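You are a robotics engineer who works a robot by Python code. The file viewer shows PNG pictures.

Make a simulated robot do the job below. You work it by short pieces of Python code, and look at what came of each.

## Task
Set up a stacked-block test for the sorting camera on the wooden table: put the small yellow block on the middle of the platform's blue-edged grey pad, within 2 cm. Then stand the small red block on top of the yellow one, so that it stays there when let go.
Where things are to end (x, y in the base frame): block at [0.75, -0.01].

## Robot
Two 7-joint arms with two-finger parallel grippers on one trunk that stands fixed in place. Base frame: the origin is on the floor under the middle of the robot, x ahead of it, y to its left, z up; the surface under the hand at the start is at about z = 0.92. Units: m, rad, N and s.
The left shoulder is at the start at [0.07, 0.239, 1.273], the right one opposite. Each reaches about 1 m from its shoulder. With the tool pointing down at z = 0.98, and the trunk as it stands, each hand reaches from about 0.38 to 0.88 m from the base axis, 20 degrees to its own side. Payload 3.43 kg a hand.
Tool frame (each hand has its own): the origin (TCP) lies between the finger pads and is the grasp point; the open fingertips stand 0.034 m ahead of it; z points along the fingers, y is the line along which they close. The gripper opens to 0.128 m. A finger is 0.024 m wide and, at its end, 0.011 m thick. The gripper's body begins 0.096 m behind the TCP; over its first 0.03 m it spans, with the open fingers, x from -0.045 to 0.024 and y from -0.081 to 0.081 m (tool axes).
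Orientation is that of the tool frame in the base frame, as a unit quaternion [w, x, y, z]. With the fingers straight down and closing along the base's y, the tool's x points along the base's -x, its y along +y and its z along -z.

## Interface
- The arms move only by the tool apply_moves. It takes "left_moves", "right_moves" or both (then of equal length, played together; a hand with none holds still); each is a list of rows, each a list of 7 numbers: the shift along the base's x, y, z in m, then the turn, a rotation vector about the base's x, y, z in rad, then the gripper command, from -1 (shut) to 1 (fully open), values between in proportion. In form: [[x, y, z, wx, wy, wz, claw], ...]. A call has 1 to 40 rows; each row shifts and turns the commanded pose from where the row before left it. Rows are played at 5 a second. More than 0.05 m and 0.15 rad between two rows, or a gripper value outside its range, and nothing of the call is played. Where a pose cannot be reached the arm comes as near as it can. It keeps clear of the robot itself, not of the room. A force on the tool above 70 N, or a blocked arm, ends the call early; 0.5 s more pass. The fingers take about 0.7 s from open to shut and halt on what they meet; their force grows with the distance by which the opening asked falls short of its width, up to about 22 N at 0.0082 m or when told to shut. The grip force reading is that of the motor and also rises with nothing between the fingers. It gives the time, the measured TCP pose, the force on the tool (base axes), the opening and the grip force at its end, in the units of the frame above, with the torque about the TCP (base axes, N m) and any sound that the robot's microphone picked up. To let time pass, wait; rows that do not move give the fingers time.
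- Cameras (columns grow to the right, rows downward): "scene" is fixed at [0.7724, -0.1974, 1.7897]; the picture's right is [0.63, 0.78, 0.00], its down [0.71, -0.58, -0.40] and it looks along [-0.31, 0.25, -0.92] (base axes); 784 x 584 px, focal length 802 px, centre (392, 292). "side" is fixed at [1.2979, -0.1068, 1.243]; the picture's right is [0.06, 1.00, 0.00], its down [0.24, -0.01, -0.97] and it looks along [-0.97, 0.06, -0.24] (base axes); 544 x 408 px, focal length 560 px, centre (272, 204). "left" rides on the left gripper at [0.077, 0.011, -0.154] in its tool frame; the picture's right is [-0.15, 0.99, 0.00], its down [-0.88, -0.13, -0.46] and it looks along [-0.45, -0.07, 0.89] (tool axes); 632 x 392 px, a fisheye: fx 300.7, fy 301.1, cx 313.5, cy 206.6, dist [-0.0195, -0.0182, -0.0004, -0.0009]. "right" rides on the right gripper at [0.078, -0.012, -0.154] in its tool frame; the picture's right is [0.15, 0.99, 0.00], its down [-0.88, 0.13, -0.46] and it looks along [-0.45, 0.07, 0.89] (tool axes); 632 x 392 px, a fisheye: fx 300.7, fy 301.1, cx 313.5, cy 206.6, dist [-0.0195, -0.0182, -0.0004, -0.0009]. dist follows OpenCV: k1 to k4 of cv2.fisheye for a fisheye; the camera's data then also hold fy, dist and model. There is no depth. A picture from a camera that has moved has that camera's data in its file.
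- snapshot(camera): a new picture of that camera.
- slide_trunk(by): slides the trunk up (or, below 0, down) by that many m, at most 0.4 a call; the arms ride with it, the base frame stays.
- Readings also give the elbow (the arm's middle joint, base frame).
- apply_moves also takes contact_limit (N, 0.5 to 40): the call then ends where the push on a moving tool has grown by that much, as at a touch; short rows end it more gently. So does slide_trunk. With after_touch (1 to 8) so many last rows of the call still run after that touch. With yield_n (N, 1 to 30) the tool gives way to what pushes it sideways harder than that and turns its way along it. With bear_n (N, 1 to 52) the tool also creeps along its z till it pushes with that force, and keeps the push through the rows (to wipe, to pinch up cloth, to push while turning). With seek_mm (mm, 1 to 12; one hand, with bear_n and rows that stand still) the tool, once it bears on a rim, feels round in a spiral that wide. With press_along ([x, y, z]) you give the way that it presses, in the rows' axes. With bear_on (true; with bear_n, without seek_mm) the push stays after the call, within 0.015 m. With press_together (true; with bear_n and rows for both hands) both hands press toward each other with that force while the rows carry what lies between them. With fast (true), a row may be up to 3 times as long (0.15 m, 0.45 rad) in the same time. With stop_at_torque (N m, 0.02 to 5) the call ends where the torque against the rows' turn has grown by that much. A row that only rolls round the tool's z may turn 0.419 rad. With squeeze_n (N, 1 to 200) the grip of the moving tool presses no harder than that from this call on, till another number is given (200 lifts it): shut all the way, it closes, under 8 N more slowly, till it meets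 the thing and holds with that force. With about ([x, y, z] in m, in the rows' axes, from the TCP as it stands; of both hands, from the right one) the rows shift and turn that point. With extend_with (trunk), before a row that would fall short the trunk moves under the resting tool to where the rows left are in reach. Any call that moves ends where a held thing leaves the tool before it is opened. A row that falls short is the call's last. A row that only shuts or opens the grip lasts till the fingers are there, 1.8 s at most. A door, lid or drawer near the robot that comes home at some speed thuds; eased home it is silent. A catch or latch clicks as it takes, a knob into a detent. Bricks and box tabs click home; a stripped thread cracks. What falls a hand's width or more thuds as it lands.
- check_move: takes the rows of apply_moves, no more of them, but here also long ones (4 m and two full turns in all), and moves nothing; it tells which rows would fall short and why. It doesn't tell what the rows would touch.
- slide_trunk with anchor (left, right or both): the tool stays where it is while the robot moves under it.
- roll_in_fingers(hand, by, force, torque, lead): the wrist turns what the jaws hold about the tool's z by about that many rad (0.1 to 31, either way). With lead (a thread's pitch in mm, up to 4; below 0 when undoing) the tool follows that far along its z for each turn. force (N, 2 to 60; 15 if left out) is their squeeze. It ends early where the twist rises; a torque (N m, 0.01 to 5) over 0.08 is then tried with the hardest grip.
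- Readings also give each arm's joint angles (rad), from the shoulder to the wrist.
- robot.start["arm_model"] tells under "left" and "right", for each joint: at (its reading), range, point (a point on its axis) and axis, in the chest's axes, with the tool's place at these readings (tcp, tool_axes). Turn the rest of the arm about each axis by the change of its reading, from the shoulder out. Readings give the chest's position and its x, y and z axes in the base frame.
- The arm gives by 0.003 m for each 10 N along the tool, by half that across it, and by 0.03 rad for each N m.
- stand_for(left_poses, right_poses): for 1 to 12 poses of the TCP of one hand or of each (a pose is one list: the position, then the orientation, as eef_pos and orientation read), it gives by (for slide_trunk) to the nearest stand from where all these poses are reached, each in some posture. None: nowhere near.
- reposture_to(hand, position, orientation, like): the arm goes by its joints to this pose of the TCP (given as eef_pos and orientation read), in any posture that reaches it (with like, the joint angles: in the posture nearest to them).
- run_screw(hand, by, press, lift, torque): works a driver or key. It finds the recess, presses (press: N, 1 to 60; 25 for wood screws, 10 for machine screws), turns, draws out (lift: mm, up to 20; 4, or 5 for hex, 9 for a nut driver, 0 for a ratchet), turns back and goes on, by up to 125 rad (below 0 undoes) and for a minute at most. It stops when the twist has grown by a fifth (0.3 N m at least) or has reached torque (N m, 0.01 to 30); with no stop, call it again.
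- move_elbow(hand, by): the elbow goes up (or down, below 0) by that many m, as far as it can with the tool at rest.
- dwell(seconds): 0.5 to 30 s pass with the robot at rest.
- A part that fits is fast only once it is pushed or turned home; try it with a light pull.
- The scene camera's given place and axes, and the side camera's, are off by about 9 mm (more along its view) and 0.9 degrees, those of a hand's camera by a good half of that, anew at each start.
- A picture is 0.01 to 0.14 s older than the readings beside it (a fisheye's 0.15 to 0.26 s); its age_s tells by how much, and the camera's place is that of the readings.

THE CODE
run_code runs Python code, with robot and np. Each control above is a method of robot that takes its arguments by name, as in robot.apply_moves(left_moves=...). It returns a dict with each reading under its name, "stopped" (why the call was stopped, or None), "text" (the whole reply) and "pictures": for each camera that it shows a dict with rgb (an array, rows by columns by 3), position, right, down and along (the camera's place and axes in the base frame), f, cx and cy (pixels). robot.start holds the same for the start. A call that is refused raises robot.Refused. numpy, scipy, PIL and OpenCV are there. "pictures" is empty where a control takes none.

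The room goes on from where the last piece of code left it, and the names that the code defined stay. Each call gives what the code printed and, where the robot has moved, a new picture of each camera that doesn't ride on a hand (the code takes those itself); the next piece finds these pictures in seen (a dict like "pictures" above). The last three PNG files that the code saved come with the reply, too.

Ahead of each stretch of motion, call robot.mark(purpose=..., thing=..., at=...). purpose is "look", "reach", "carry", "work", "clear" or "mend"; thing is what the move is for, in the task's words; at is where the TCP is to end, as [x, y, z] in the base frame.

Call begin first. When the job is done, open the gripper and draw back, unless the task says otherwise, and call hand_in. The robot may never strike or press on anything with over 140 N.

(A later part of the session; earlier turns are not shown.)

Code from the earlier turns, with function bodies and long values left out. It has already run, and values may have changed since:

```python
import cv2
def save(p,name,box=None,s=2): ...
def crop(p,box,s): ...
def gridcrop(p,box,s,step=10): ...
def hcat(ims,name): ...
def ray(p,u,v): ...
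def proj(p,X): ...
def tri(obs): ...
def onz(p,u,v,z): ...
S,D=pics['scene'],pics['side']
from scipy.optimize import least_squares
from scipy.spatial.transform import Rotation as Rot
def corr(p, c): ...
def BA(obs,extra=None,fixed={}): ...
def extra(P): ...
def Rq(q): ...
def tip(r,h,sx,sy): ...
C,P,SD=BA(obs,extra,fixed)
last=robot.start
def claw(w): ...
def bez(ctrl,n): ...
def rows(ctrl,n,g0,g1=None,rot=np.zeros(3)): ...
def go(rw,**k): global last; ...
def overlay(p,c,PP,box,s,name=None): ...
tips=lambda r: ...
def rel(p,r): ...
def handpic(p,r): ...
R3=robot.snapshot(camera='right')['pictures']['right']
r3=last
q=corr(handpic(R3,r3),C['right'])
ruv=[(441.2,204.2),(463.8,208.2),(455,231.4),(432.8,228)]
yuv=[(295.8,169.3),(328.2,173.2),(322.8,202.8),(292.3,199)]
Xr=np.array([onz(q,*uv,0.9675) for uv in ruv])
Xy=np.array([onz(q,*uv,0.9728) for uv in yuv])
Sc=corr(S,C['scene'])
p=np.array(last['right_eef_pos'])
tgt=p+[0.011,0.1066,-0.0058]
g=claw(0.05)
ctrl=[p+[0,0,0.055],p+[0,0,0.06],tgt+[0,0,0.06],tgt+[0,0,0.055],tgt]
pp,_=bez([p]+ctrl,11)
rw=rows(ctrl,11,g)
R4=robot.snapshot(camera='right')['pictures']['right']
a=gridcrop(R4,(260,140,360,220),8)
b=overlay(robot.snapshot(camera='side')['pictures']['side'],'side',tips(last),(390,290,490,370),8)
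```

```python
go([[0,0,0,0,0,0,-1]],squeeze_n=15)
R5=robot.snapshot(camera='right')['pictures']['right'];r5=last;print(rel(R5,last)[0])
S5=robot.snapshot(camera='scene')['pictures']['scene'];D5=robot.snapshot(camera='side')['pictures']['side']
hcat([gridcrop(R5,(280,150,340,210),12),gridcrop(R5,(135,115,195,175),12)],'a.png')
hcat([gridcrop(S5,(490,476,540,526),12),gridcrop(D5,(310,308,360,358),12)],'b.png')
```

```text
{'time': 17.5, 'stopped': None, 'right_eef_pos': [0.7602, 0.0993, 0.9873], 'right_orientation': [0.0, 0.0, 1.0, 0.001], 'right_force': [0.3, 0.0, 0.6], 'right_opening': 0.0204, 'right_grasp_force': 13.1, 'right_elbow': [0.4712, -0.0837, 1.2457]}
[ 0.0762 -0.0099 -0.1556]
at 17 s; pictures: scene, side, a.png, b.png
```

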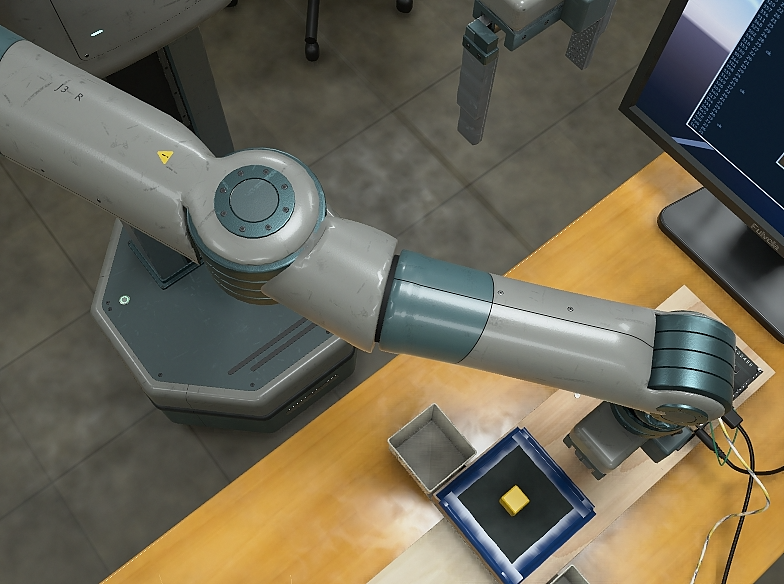

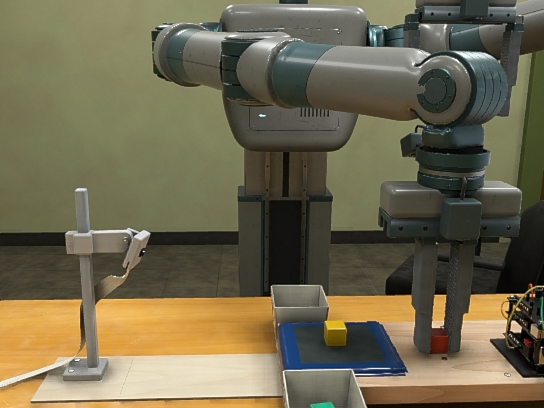

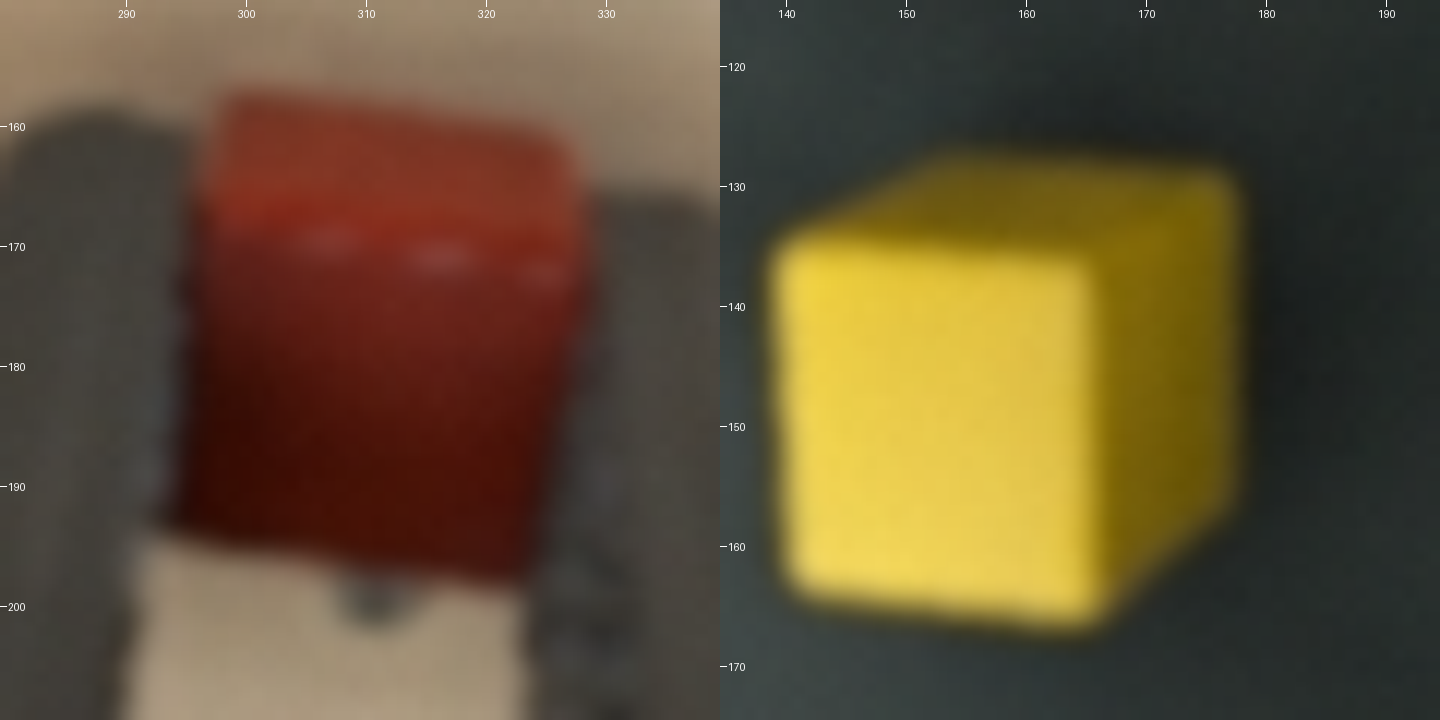

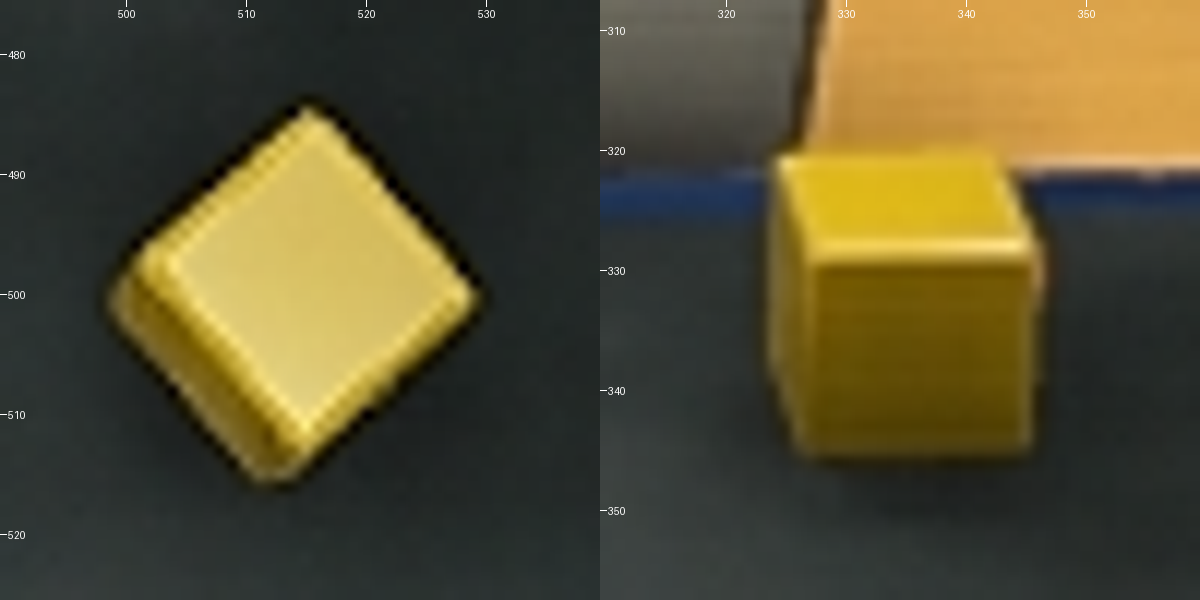

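```python
q=corr(handpic(R5,r5),C['right'])
Xr=np.array([onz(q,*uv,0.9675) for uv in [(296.3,166.2),(328.8,170.3),(323.3,199.3),(293,195)]])
Xy=np.array([onz(q,*uv,0.9728) for uv in [(138.5,134),(165.3,135.8),(166.4,167.2),(139.8,164.6)]])
print(Xr.mean(0),Xy,Xy.mean(0)-Xr.mean(0))
Sc=corr(S,C['scene']);Dc=corr(D,C['side'])
Xy2=np.array([tri([(Sc,*a),(Dc,*b)])[0] for a,b in [((501,497),(324,320.4)),((515.3,483.8),(342.3,320.2)),((529.5,500),(346,328.8)),((514.8,513),(327,329))]])
print(Xy2.mean(0),Xy2.mean(0)-np.mean([P[k] for k in P if k[:2]=='r '],0))
d=(Xy.mean(0)-Xr.mean(0)+np.array([-0.0113,-0.1066,0.0053]))/2
assert np.allclose(d[:2],[-0.0113,-0.1066],atol=0.002)
p=np.array(last['right_eef_pos']);seat=p+d+[0,0,0.0203];tgt=seat+[0,0,0.007];print(seat)
ctrl=[p+[0,0,0.06],tgt+[0.003,0.03,0.03],tgt+[0,0,0.03],tgt]
print(bez([p]+ctrl,10)[0])
robot.mark(purpose='carry',thing='small red block',at=seat.tolist())
go(rows(ctrl,10,-1))
R6=robot.snapshot(camera='right')['pictures']['right'];D6=robot.snapshot(camera='side')['pictures']['side'];L6=robot.snapshot(camera='left')['pictures']['left']
hcat([gridcrop(R6,(280,140,345,210),10),gridcrop(D6,(305,285,370,355),10)],'a.png')
hcat([gridcrop(L6,(185,255,265,325),10)],'b.png')
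```

```text
[0.758  0.0993 0.9675] [[ 0.7362 -0.0174  0.9728]
 [ 0.7362  0.0037  0.9728]
 [ 0.7575  0.004   0.9728]
 [ 0.7578 -0.0175  0.9728]] [-0.0111 -0.1061  0.0053]
[ 0.745  -0.007   0.9724] [-0.0109 -0.1078  0.0055]
[ 0.749  -0.0071  1.0129]
[[ 0.7602  0.0993  0.9873]
 [ 0.7602  0.0992  0.9915]
 [ 0.76    0.0971  1.0028]
 [ 0.7592  0.0895  1.0177]
 [ 0.7575  0.0743  1.0312]
 [ 0.7554  0.054   1.0401]
 [ 0.7531  0.0322  1.0439]
 [ 0.751   0.0119  1.0426]
 [ 0.7495 -0.0026  1.0346]
 [ 0.749  -0.0068  1.0241]
 [ 0.749  -0.0071  1.0199]]
{'time': 19.6, 'stopped': 'stopped in row 7 (right hand): the held thing left the tool; the commanded pose is now the measured one', 'right_eef_pos': [0.7501, 0.0197, 1.0434], 'right_orientation': [0.001, 0.001, 1.0, -0.001], 'right_force': [-0.5, 0.3, 0.1], 'right_opening': 0.0001, 'right_grasp_force': 0.0, 'right_elbow': [0.4989, -0.2141, 1.2728]}
at 20 s; pictures: scene, side, a.png, b.png
```

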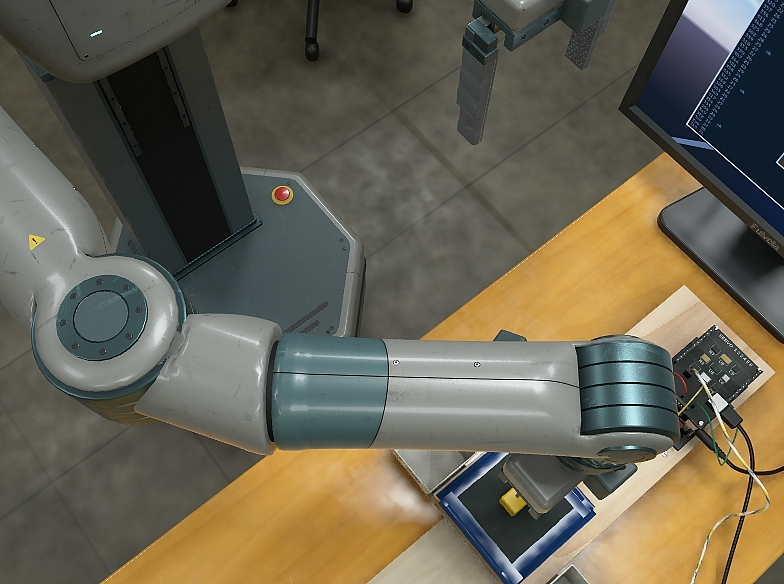

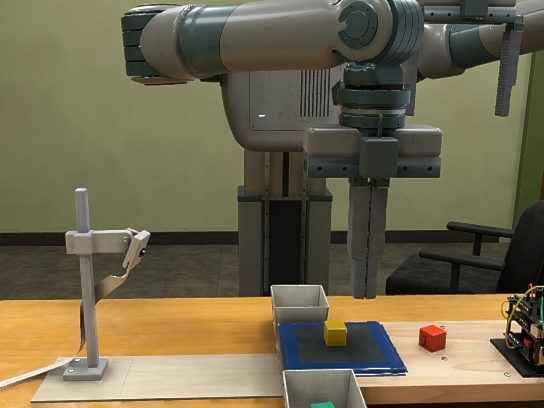

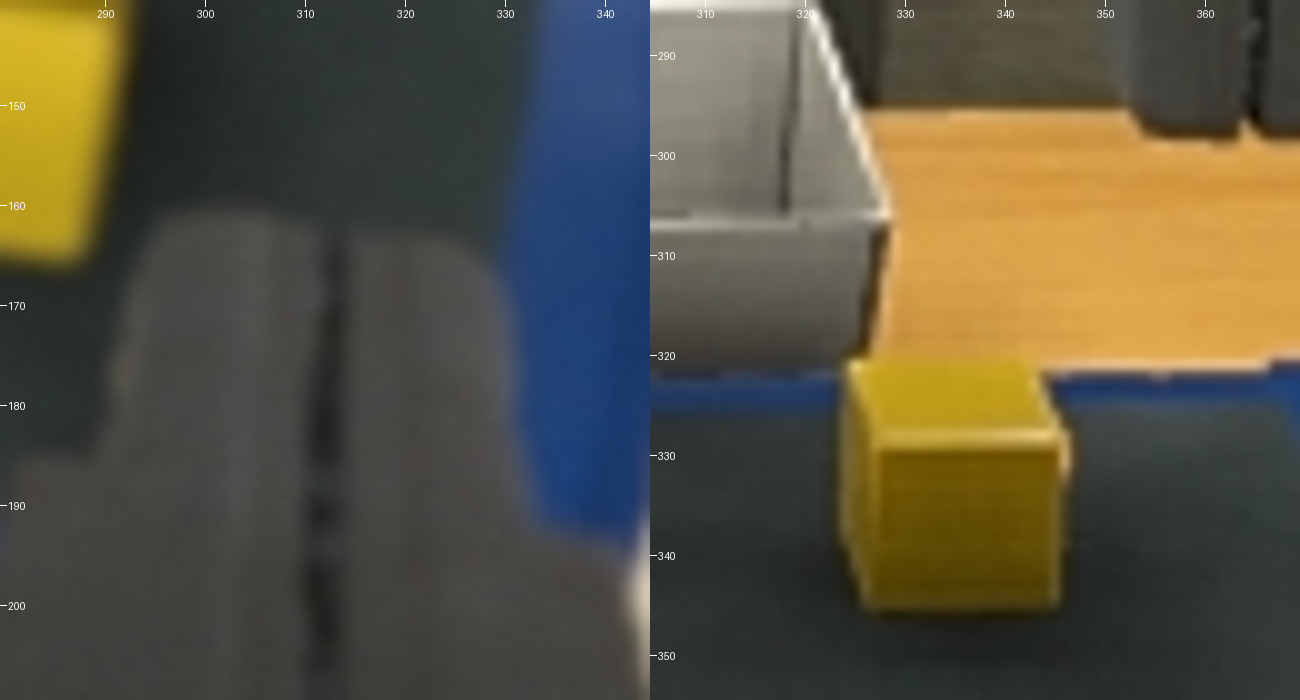

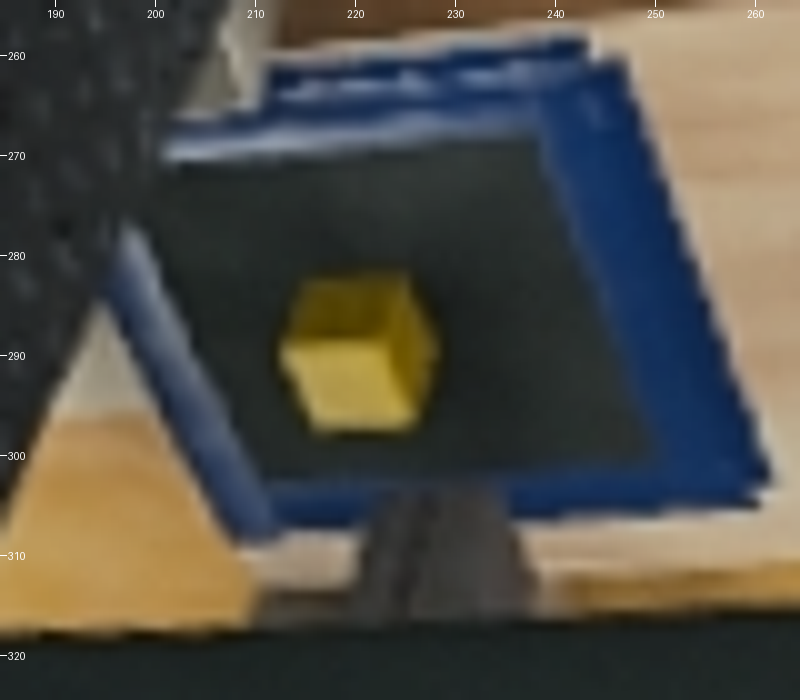

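```python
print(last['text'])
r6=last
R6=robot.snapshot(camera='right')['pictures']['right'];D6=robot.snapshot(camera='side')['pictures']['side'];L6=robot.snapshot(camera='left')['pictures']['left']
save(R6,'a.png')
def redc(p):
    a=p['rgb'].astype(float);m=((a[...,0]>90)&(a[...,0]>2.2*a[...,1])&(a[...,0]>2.2*a[...,2])).astype(np.uint8)
    n,lab,stt,cen=cv2.connectedComponentsWithStats(m);i=1+np.argmax(stt[1:,4]);return cen[i].round().astype(int)
def around(p,c,h=25,s=12): return gridcrop(p,(int(c[0]-h),int(c[1]-h),int(c[0]+h),int(c[1]+h)),s)
print(redc(R6),redc(D6),redc(L6))
hcat([around(R6,redc(R6)),around(D6,redc(D6))],'b.png');hcat([around(L6,redc(L6))],'c.png')
```

```text
time: 19.6
left_eef_pos: [0.4807, 0.2058, 1.2095]
left_orientation: [-0.002, 0.0, 1.0, -0.001]
left_force: [0.9, 0.2, -0.3]
left_torque: [0.01, 0.02, 0.01]
left_opening: 0.128
left_grasp_force: 0.0
left_joint angles: [1.806, 0.778, -1.339, 2.107, 1.923, -1.817, 1.393]
left_elbow: [0.3873, 0.5189, 1.3579]
right_eef_pos: [0.7501, 0.0197, 1.0434]
right_orientation: [0.001, 0.001, 1.0, -0.001]
right_force: [-0.5, 0.3, 0.1]
right_torque: [0.01, 0.0, 0.0]
right_opening: 0.0001
right_grasp_force: 0.0
right_joint angles: [1.566, 0.019, -1.518, 0.878, -1.613, 1.604, -2.283]
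right_elbow: [0.4989, -0.2141, 1.2728]
right joints allow a turn about the tool's z of: [5.236, -0.698]
trunk travel left (down, up): [-0.753, 0.187]
chest position: [0.0055, 0.0013, 1.273]
chest axes: [[1.0, -0.0001, -0.0047], [0.0, 1.0, -0.001], [0.0047, 0.001, 1.0]]
stopped in row 7 (right hand): the held thing left the tool; the commanded pose is now the measured one
[398 173] [432 338] [276 286]
at 20 s; pictures: a.png, b.png, c.png
```

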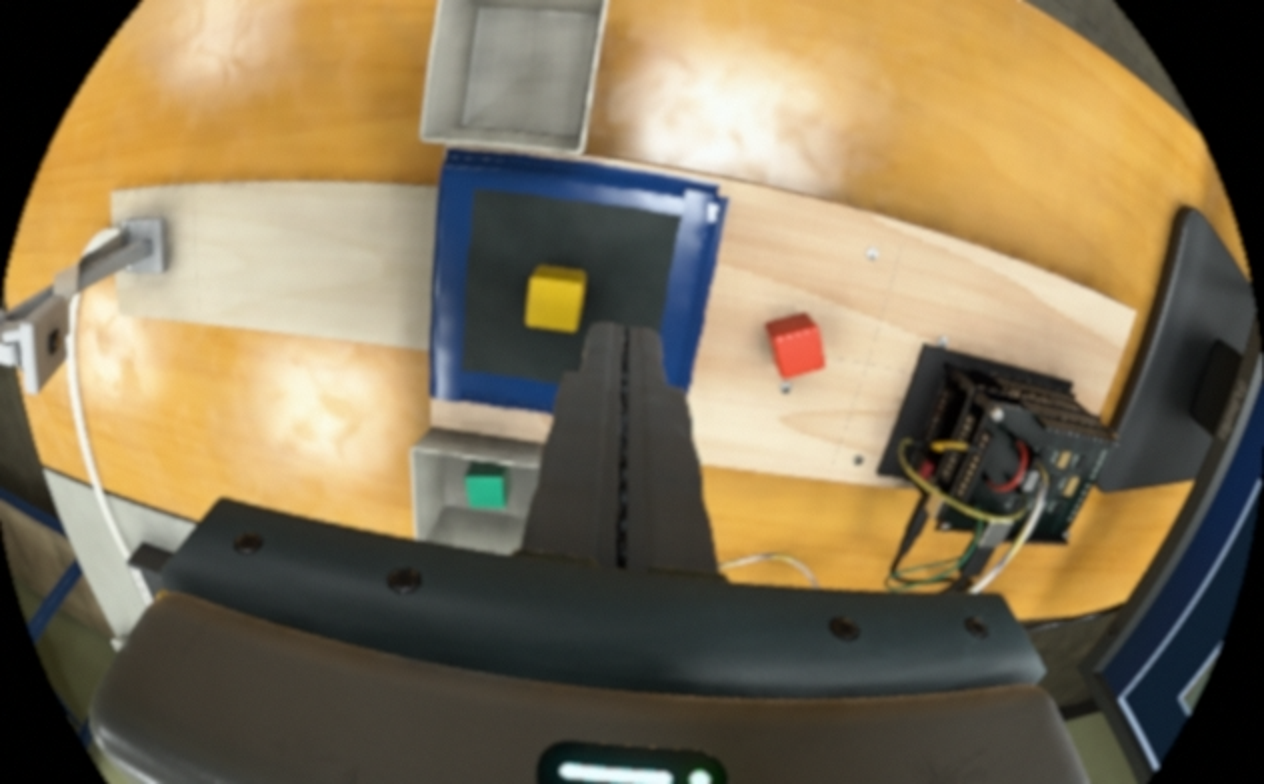

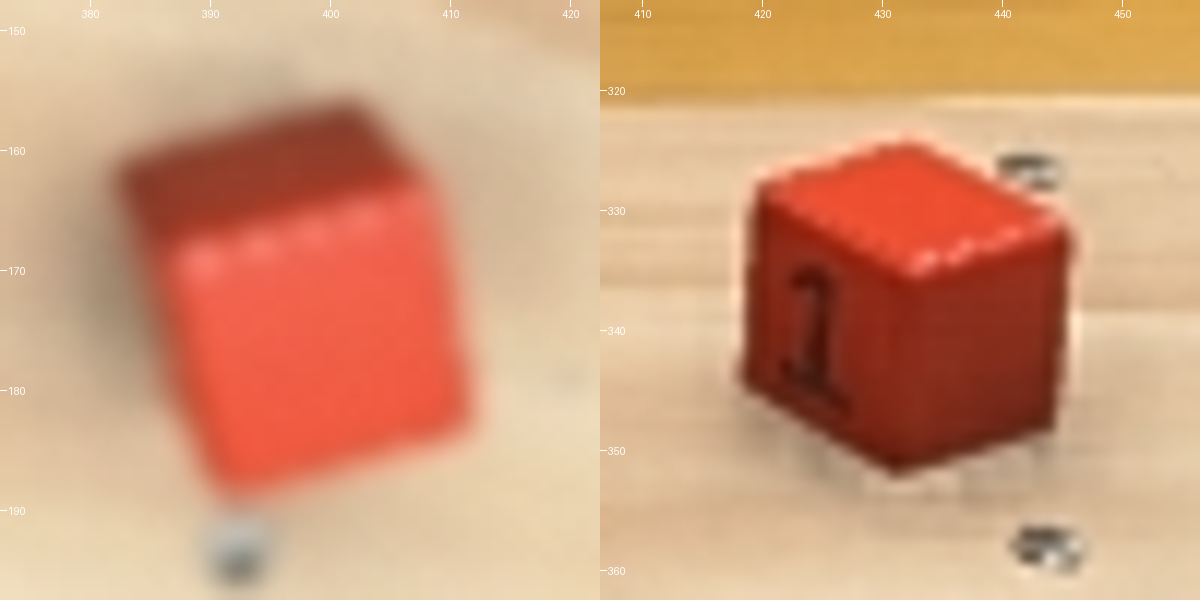

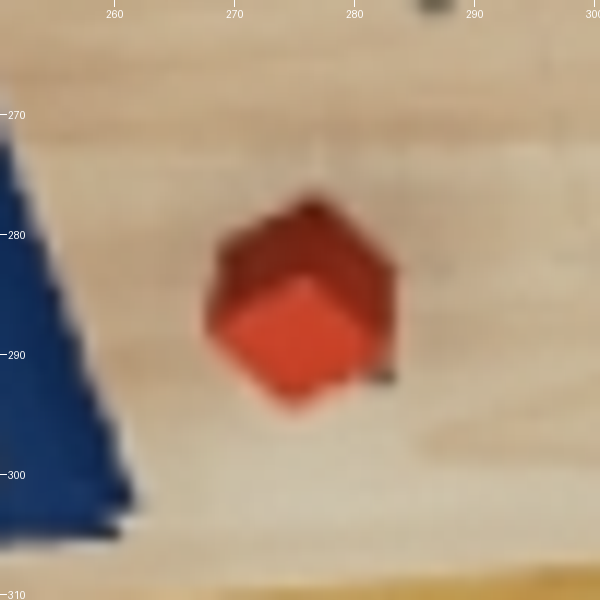

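```python
q=corr(handpic(R6,r6),C['right'])
Xr=np.array([onz(q,*uv,0.9675) for uv in [(386.3,167.6),(408.3,161.6),(412.5,183.3),(391,189.6)]])
print(Xr,Xr.mean(0))
def yaw(X):
    e=np.roll(X,-1,0)-X;a=np.arctan2(e[:,1],e[:,0]);print(np.degrees(a),np.linalg.norm(e,axis=1));return np.angle(np.exp(4j*a).sum())/4
yw=yaw(Xr);print(np.degrees(yw))
X2=np.array([onz(Dc,*uv,0.9669) for uv in [(419.2,327.8),(432.3,323.8),(446,330.8),(432.7,335.2)]]);print(X2.mean(0),np.degrees(yaw(X2)))
X3=np.array([onz(corr(L6,C['left']),*uv,0.9669) for uv in [(267.5,288),(275.7,283),(283.3,289.8),(275,295)]]);print(X3.mean(0),np.degrees(yaw(X3)))
print('screw2',onz(q,392.3,193.5,0.948),P['screw2'])
p=np.array(last['right_eef_pos']);dd=np.r_[Xr.mean(0)[:2],0.986]-p
print(robot.check_move(right_moves=[[dd[0],dd[1],-0.015,0,0,yw,0],[0,0,dd[2]+0.015,0,0,0,0]])['text'])
```

```text
[[0.748  0.083  0.9675]
 [0.7393 0.1007 0.9675]
 [0.7578 0.11   0.9675]
 [0.7669 0.0922 0.9675]] [0.753  0.0964 0.9675]
[ 116.0882   26.6898  -63.1003 -154.0985] [0.0197 0.0208 0.02   0.021 ]
26.394802133628296
[ 117.5106   27.6013  -61.7756 -153.432 ] [0.0198 0.0196 0.0202 0.0199]
[0.7496 0.0986 0.9669] 27.476138715368148
[ 119.5663   28.7441  -58.806  -153.4222] [0.0199 0.0201 0.0207 0.0207]
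[0.7499 0.0977 0.9669] 29.02142165112048
screw2 [0.7785 0.1013 0.948 ] [0.776  0.1029 0.9475]
every row is in reach
at 20 s; pictures: scene, side
```

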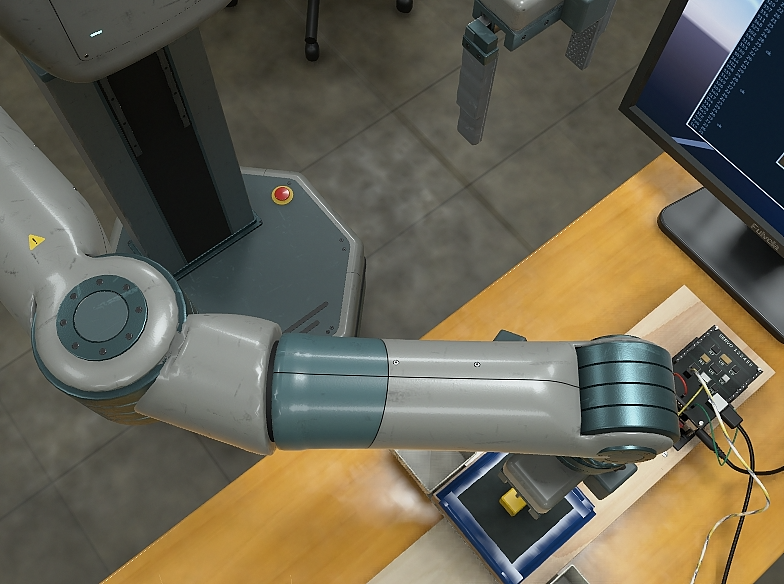

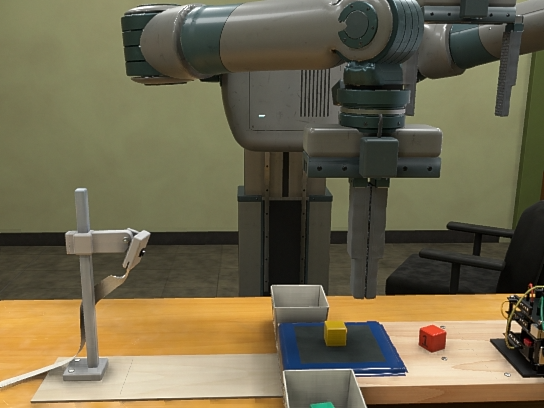

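```python
p=np.array(last['right_eef_pos']);tgt=np.array([0.7523,0.0963,0.9858]);yw=np.radians(27)
g=claw(0.044)
ctrl=[tgt+[0,-0.01,0.058],tgt+[0,0,0.05],tgt]
n=9
rw=rows(ctrl,n,g)
u=np.linspace(0,1,7);e=np.diff(3*u**2-2*u**3)
for i in range(6): rw[i][5]=float(yw*e[i])
print(np.array(rw),bez([p]+ctrl,n)[0])
robot.mark(purpose='mend',thing='small red block',at=tgt.tolist())
go(rw,squeeze_n=200)
R7=robot.snapshot(camera='right')['pictures']['right'];r7=last
a=overlay(R7,'right',[],(260,140,360,220),8)
b=overlay(robot.snapshot(camera='side')['pictures']['side'],'side',tips(last),(390,290,490,370),8)
hcat([a,b],'a.png')
```

```text
[[ 0.0001  0.004   0.      0.      0.      0.0349 -0.3125]
 [ 0.0003  0.0107 -0.0001  0.      0.      0.0873 -0.3125]
 [ 0.0005  0.0155 -0.0007  0.      0.      0.1134 -0.3125]
 [ 0.0005  0.0181 -0.0026  0.      0.      0.1134 -0.3125]
 [ 0.0005  0.0172 -0.0084  0.      0.      0.0873 -0.3125]
 [ 0.0002  0.0086 -0.0159  0.      0.      0.0349 -0.3125]
 [ 0.      0.0022 -0.0153  0.      0.      0.     -0.3125]
 [ 0.      0.0004 -0.0107  0.      0.      0.     -0.3125]
 [ 0.      0.     -0.004   0.      0.      0.     -0.3125]] [[0.7501 0.0197 1.0434]
 [0.7502 0.0237 1.0434]
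 [0.7506 0.0344 1.0433]
 [0.7511 0.0498 1.0426]
 [0.7516 0.068  1.0401]
 [0.7521 0.0851 1.0317]
 [0.7523 0.0937 1.0158]
 [0.7523 0.0959 1.0005]
 [0.7523 0.0963 0.9898]
 [0.7523 0.0963 0.9858]]
{'time': 22.8, 'stopped': None, 'right_eef_pos': [0.7507, 0.0954, 0.9849], 'right_orientation': [0.001, -0.233, 0.972, -0.001], 'right_force': [0.5, -0.4, 0.6], 'right_opening': 0.0443, 'right_grasp_force': 0.1, 'right_elbow': [0.4805, -0.114, 1.2427]}
at 23 s; pictures: scene, side, a.png
```

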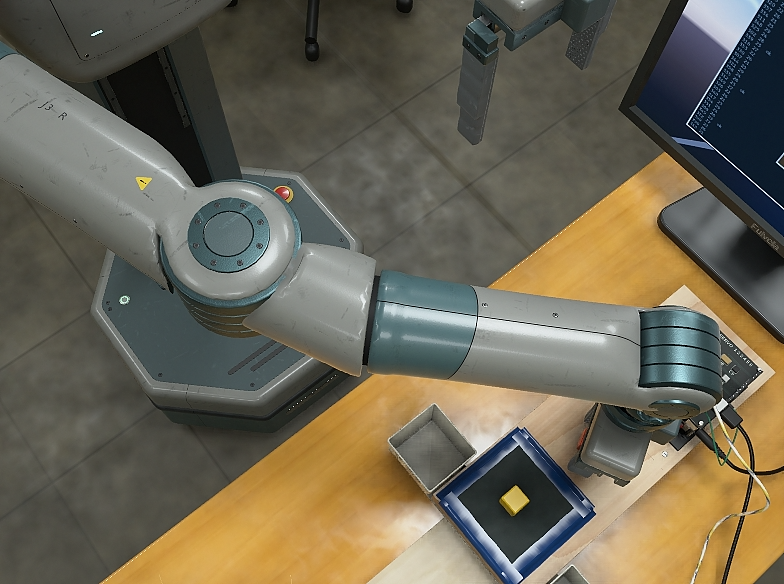

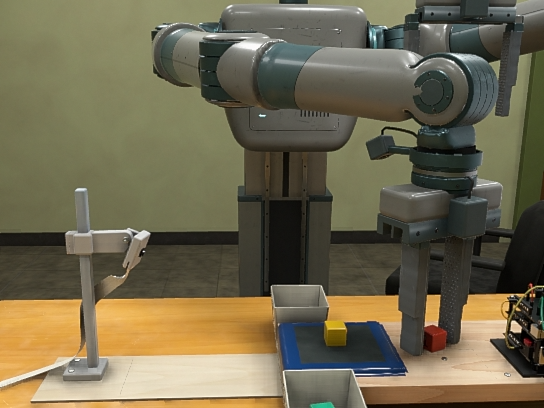

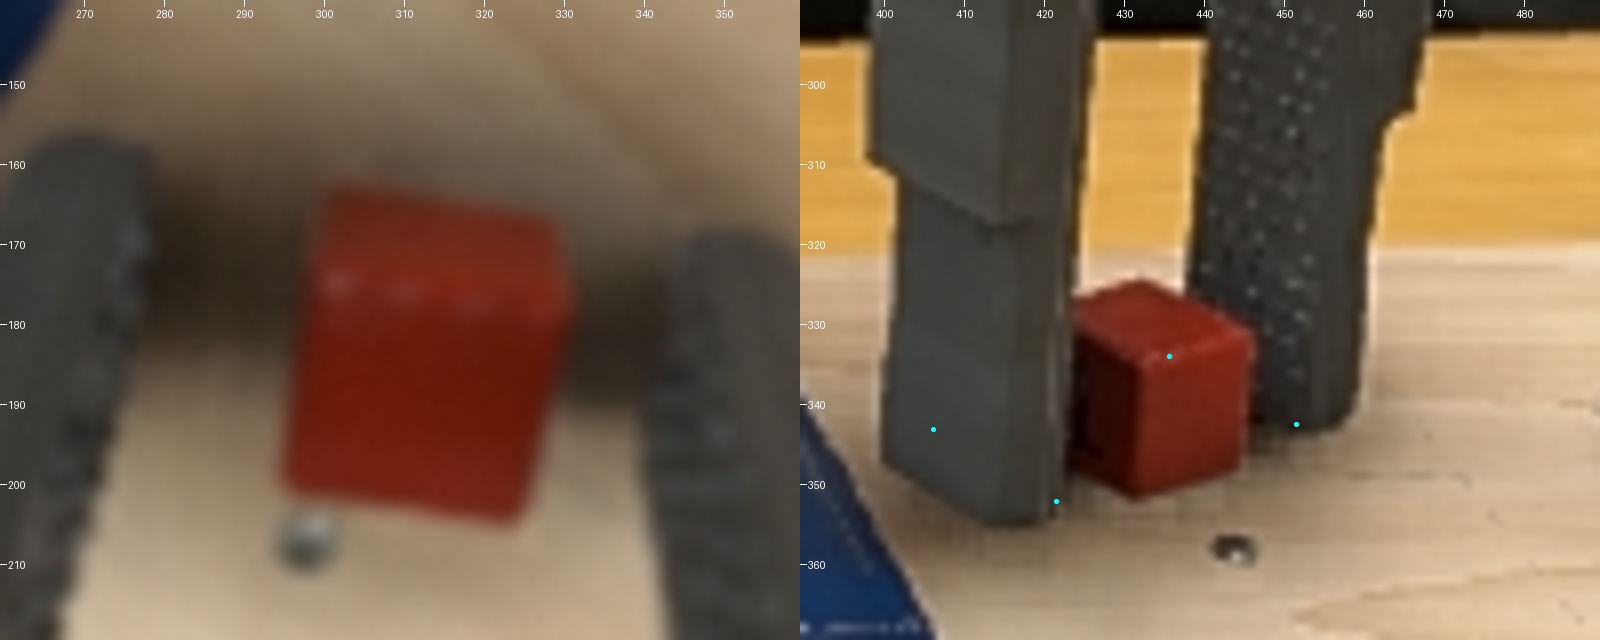

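```python
go([[0,0,0,0,0,0,-1]],squeeze_n=200)
R8=robot.snapshot(camera='right')['pictures']['right'];r8=last
q=corr(handpic(R8,r8),C['right']);cy=proj(q,[0.747,-0.0072,0.965]);print(cy)
hcat([gridcrop(R8,(280,150,340,210),12),around(R8,cy,30)],'a.png')
```

```text
{'time': 23.3, 'stopped': None, 'right_eef_pos': [0.7507, 0.0951, 0.9853], 'right_orientation': [0.0, -0.232, 0.973, -0.001], 'right_force': [-0.2, 0.6, -0.4], 'right_opening': 0.0202, 'right_grasp_force': 22.0, 'right_elbow': [0.4794, -0.1144, 1.2433]}
[178.717   95.1436]
at 23 s; pictures: scene, side, a.png
```

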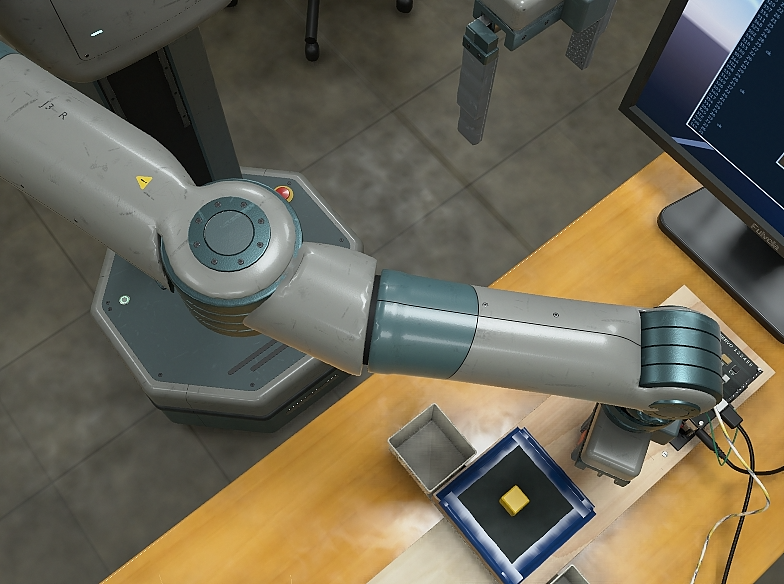

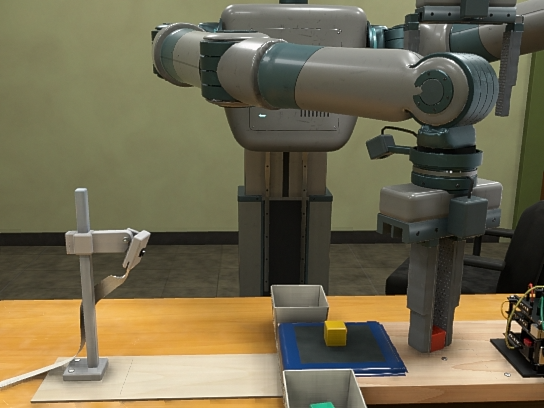

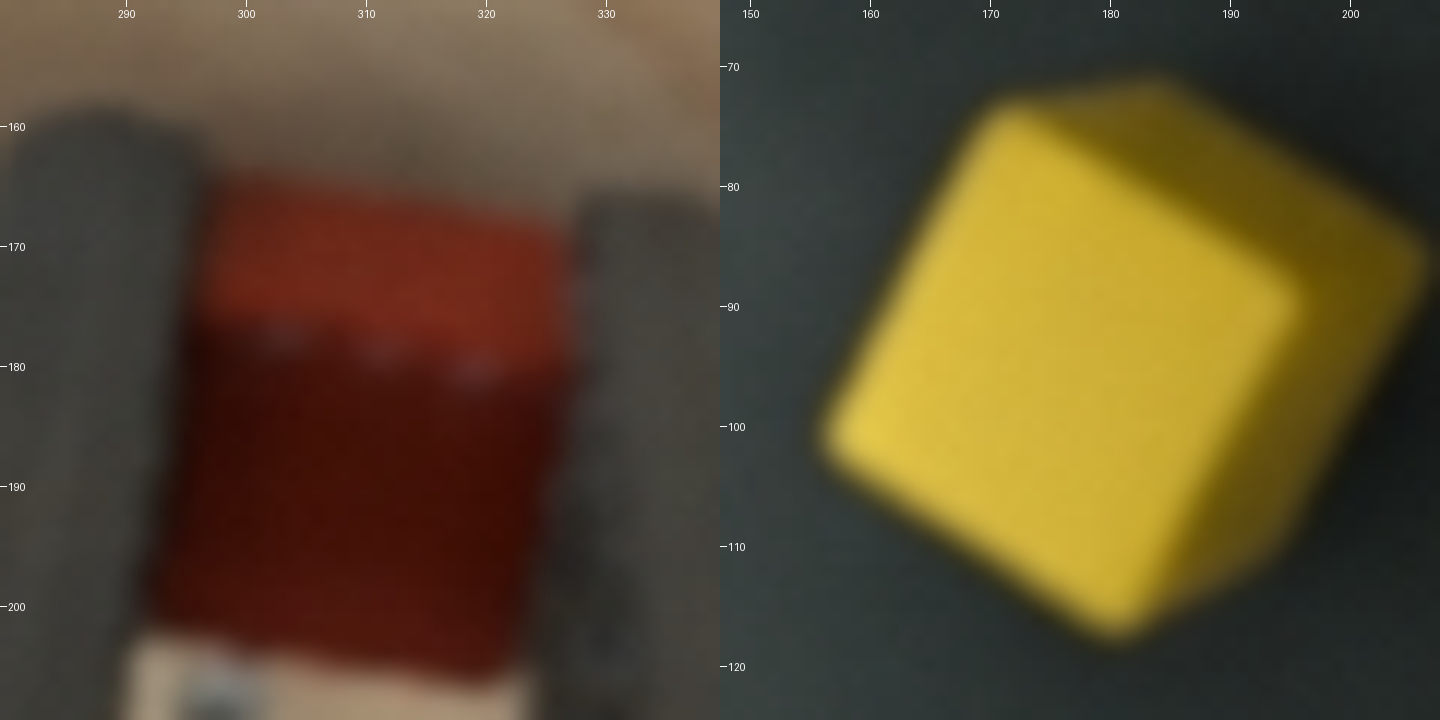

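```python
Xr=np.array([onz(q,*uv,0.9675) for uv in [(295,174),(327.8,178.3),(322,207.2),(291.3,202.8)]])
Xy=np.array([onz(q,*uv,0.9728) for uv in [(170.5,72.3),(196.5,88.5),(181,119),(155,102)]])
p=np.array(last['right_eef_pos']);off=Xr.mean(0)-p;print(off,Xy.mean(0),np.degrees(yaw(Xy)))
rot=np.array([0,0,-np.radians(26.8)])
seat=Xy.mean(0)+[0,0,0.0203]-Rot.from_rotvec(rot).apply(off);tgt=seat+[0,0,0.007];print(seat)
assert np.allclose(seat[:2],[0.746,-0.0075],atol=0.003)
ctrl=[p+[0,0,0.055],tgt+[0.001,0.03,0.025],tgt+[0,0,0.025],tgt]
print(bez([p]+ctrl,13)[0])
robot.mark(purpose='carry',thing='small red block',at=seat.tolist())
go(rows(ctrl,13,-1,rot=rot))
R9=robot.snapshot(camera='right')['pictures']['right'];D9=robot.snapshot(camera='side')['pictures']['side'];L9=robot.snapshot(camera='left')['pictures']['left'];r9=last
hcat([gridcrop(R9,(280,140,345,210),10),gridcrop(D9,(305,285,370,355),10)],'a.png')
hcat([gridcrop(L9,(185,260,265,330),10)],'b.png')
```

```text
[ 89.3512   1.0468 -90.7631 178.5032] [0.0205 0.0213 0.0214 0.0212]
[ 0.0023  0.001  -0.0178] [ 0.7457 -0.0066  0.9728] -0.465924834040533
[ 0.7431 -0.0064  1.0109]
[[ 0.7507  0.0951  0.9853]
 [ 0.7507  0.095   0.9877]
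 [ 0.7506  0.0943  0.9942]
 [ 0.7504  0.0915  1.0038]
 [ 0.7498  0.0849  1.0145]
 [ 0.7489  0.074   1.0241]
 [ 0.7477  0.06    1.0312]
 [ 0.7465  0.0446  1.0358]
 [ 0.7453  0.0291  1.0377]
 [ 0.7443  0.0145  1.0371]
 [ 0.7436  0.0025  1.0334]
 [ 0.7432 -0.0046  1.0265]
 [ 0.7432 -0.0063  1.0203]
 [ 0.7431 -0.0064  1.0179]]
{'time': 27.3, 'stopped': None, 'right_eef_pos': [0.7442, -0.0042, 1.0188], 'right_orientation': [0.001, -0.003, 1.0, -0.002], 'right_force': [0.3, -0.2, 0.1], 'right_opening': 0.0201, 'right_grasp_force': 22.3, 'right_elbow': [0.4994, -0.2438, 1.2572]}
at 27 s; pictures: scene, side, a.png, b.png
```

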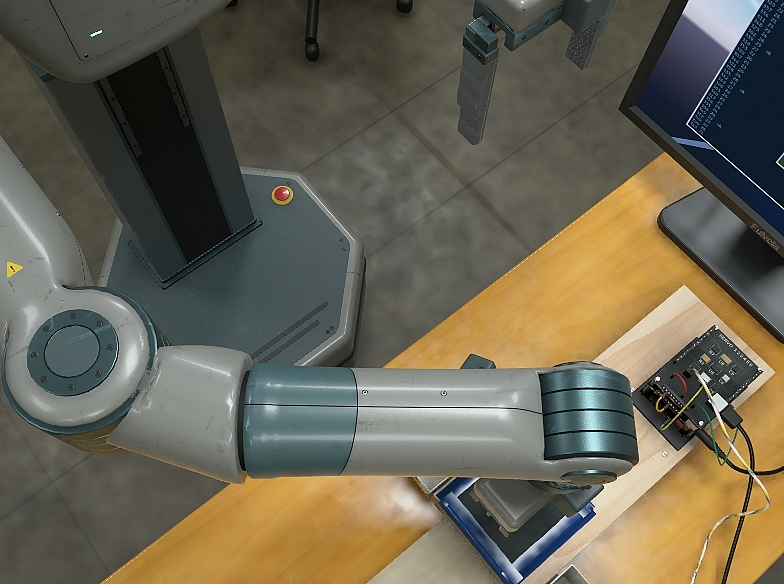

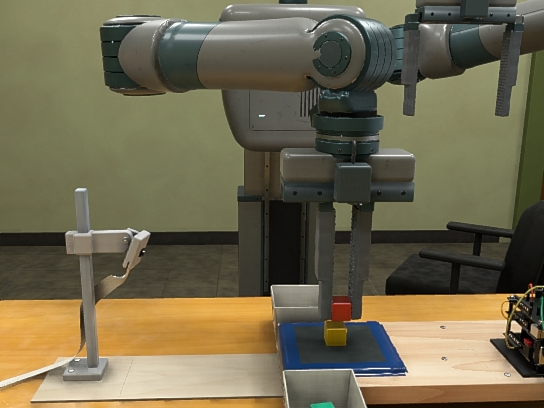

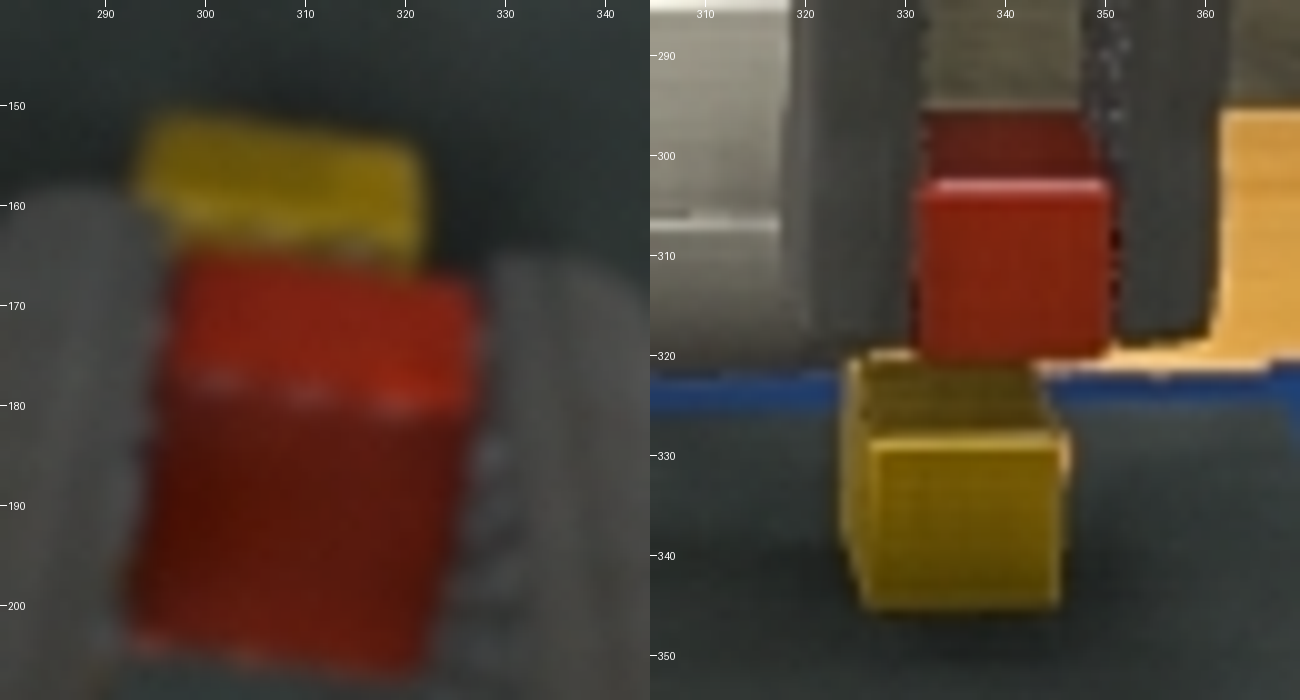

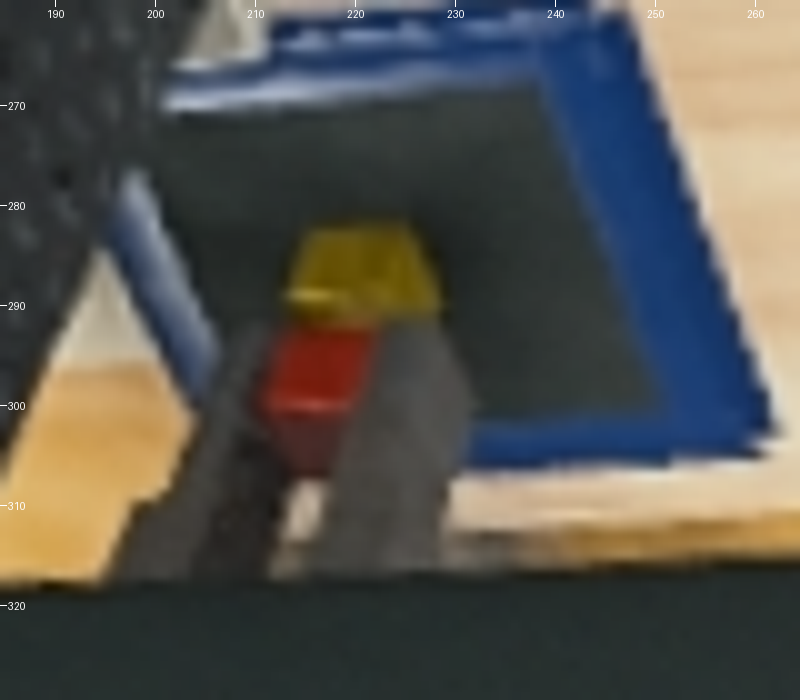

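```python
q=corr(handpic(R9,r9),C['right']);Lc=corr(L9,C['left'])
Y=np.array([0.747,-0.0075,0.9728]);h=0.0102
def f(d):
    R_=Y+d+[0,0,0.0203]
    r=list(proj(Dc,R_+[h,0,0])-proj(Dc,Y+[h,0,0])-(np.array([341.1,303.0])-[336.4,328.4]))
    r+=list(proj(q,R_+[-h,h,0])-proj(q,Y+[-h,h,0])-(np.array([327.3,180.8])-[322.3,164.6]))
    r+=[(proj(Lc,R_+[-h,0,0])-proj(Lc,Y+[-h,0,0]))[1]-(299.9-289.0)]
    return r
s=least_squares(f,np.zeros(3),x_scale=0.001);print(s.x,s.fun)
```

```text
[0.0002 0.0029 0.0084] [-0.9482  0.1278  0.5446  0.174   0.0161]
at 27 s; pictures: none, as the robot has not moved
```

```python
p=np.array(last['right_eef_pos'])
robot.mark(purpose='carry',thing='small red block',at=(p+[-0.0002,-0.0033,-0.0084]).tolist())
go([[-0.0002,-0.0022,-0.0025,0,0,0,-1],[0,-0.0011,-0.0025,0,0,0,-1]]+[[0,0,-0.0012,0,0,0,-1]]*5,contact_limit=3)
R10=robot.snapshot(camera='right')['pictures']['right'];D10=robot.snapshot(camera='side')['pictures']['side'];L10=robot.snapshot(camera='left')['pictures']['left']
hcat([gridcrop(R10,(280,140,345,210),10),gridcrop(D10,(305,285,370,355),10)],'a.png')
hcat([gridcrop(L10,(185,260,265,330),10)],'b.png')
```

```text
{'time': 29.4, 'stopped': "stopped in row 7 (right hand): the force on the tool changed by as much as was asked; the commanded pose now lies on the row's line, as far along as the tool got", 'right_eef_pos': [0.7443, -0.0071, 1.0111], 'right_orientation': [0.001, -0.003, 1.0, -0.002], 'right_force': [0.6, 0.3, 1.1], 'right_opening': 0.0201, 'right_grasp_force': 22.1, 'right_elbow': [0.501, -0.2486, 1.2553]}
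at 29 s; pictures: scene, side, a.png, b.png
```

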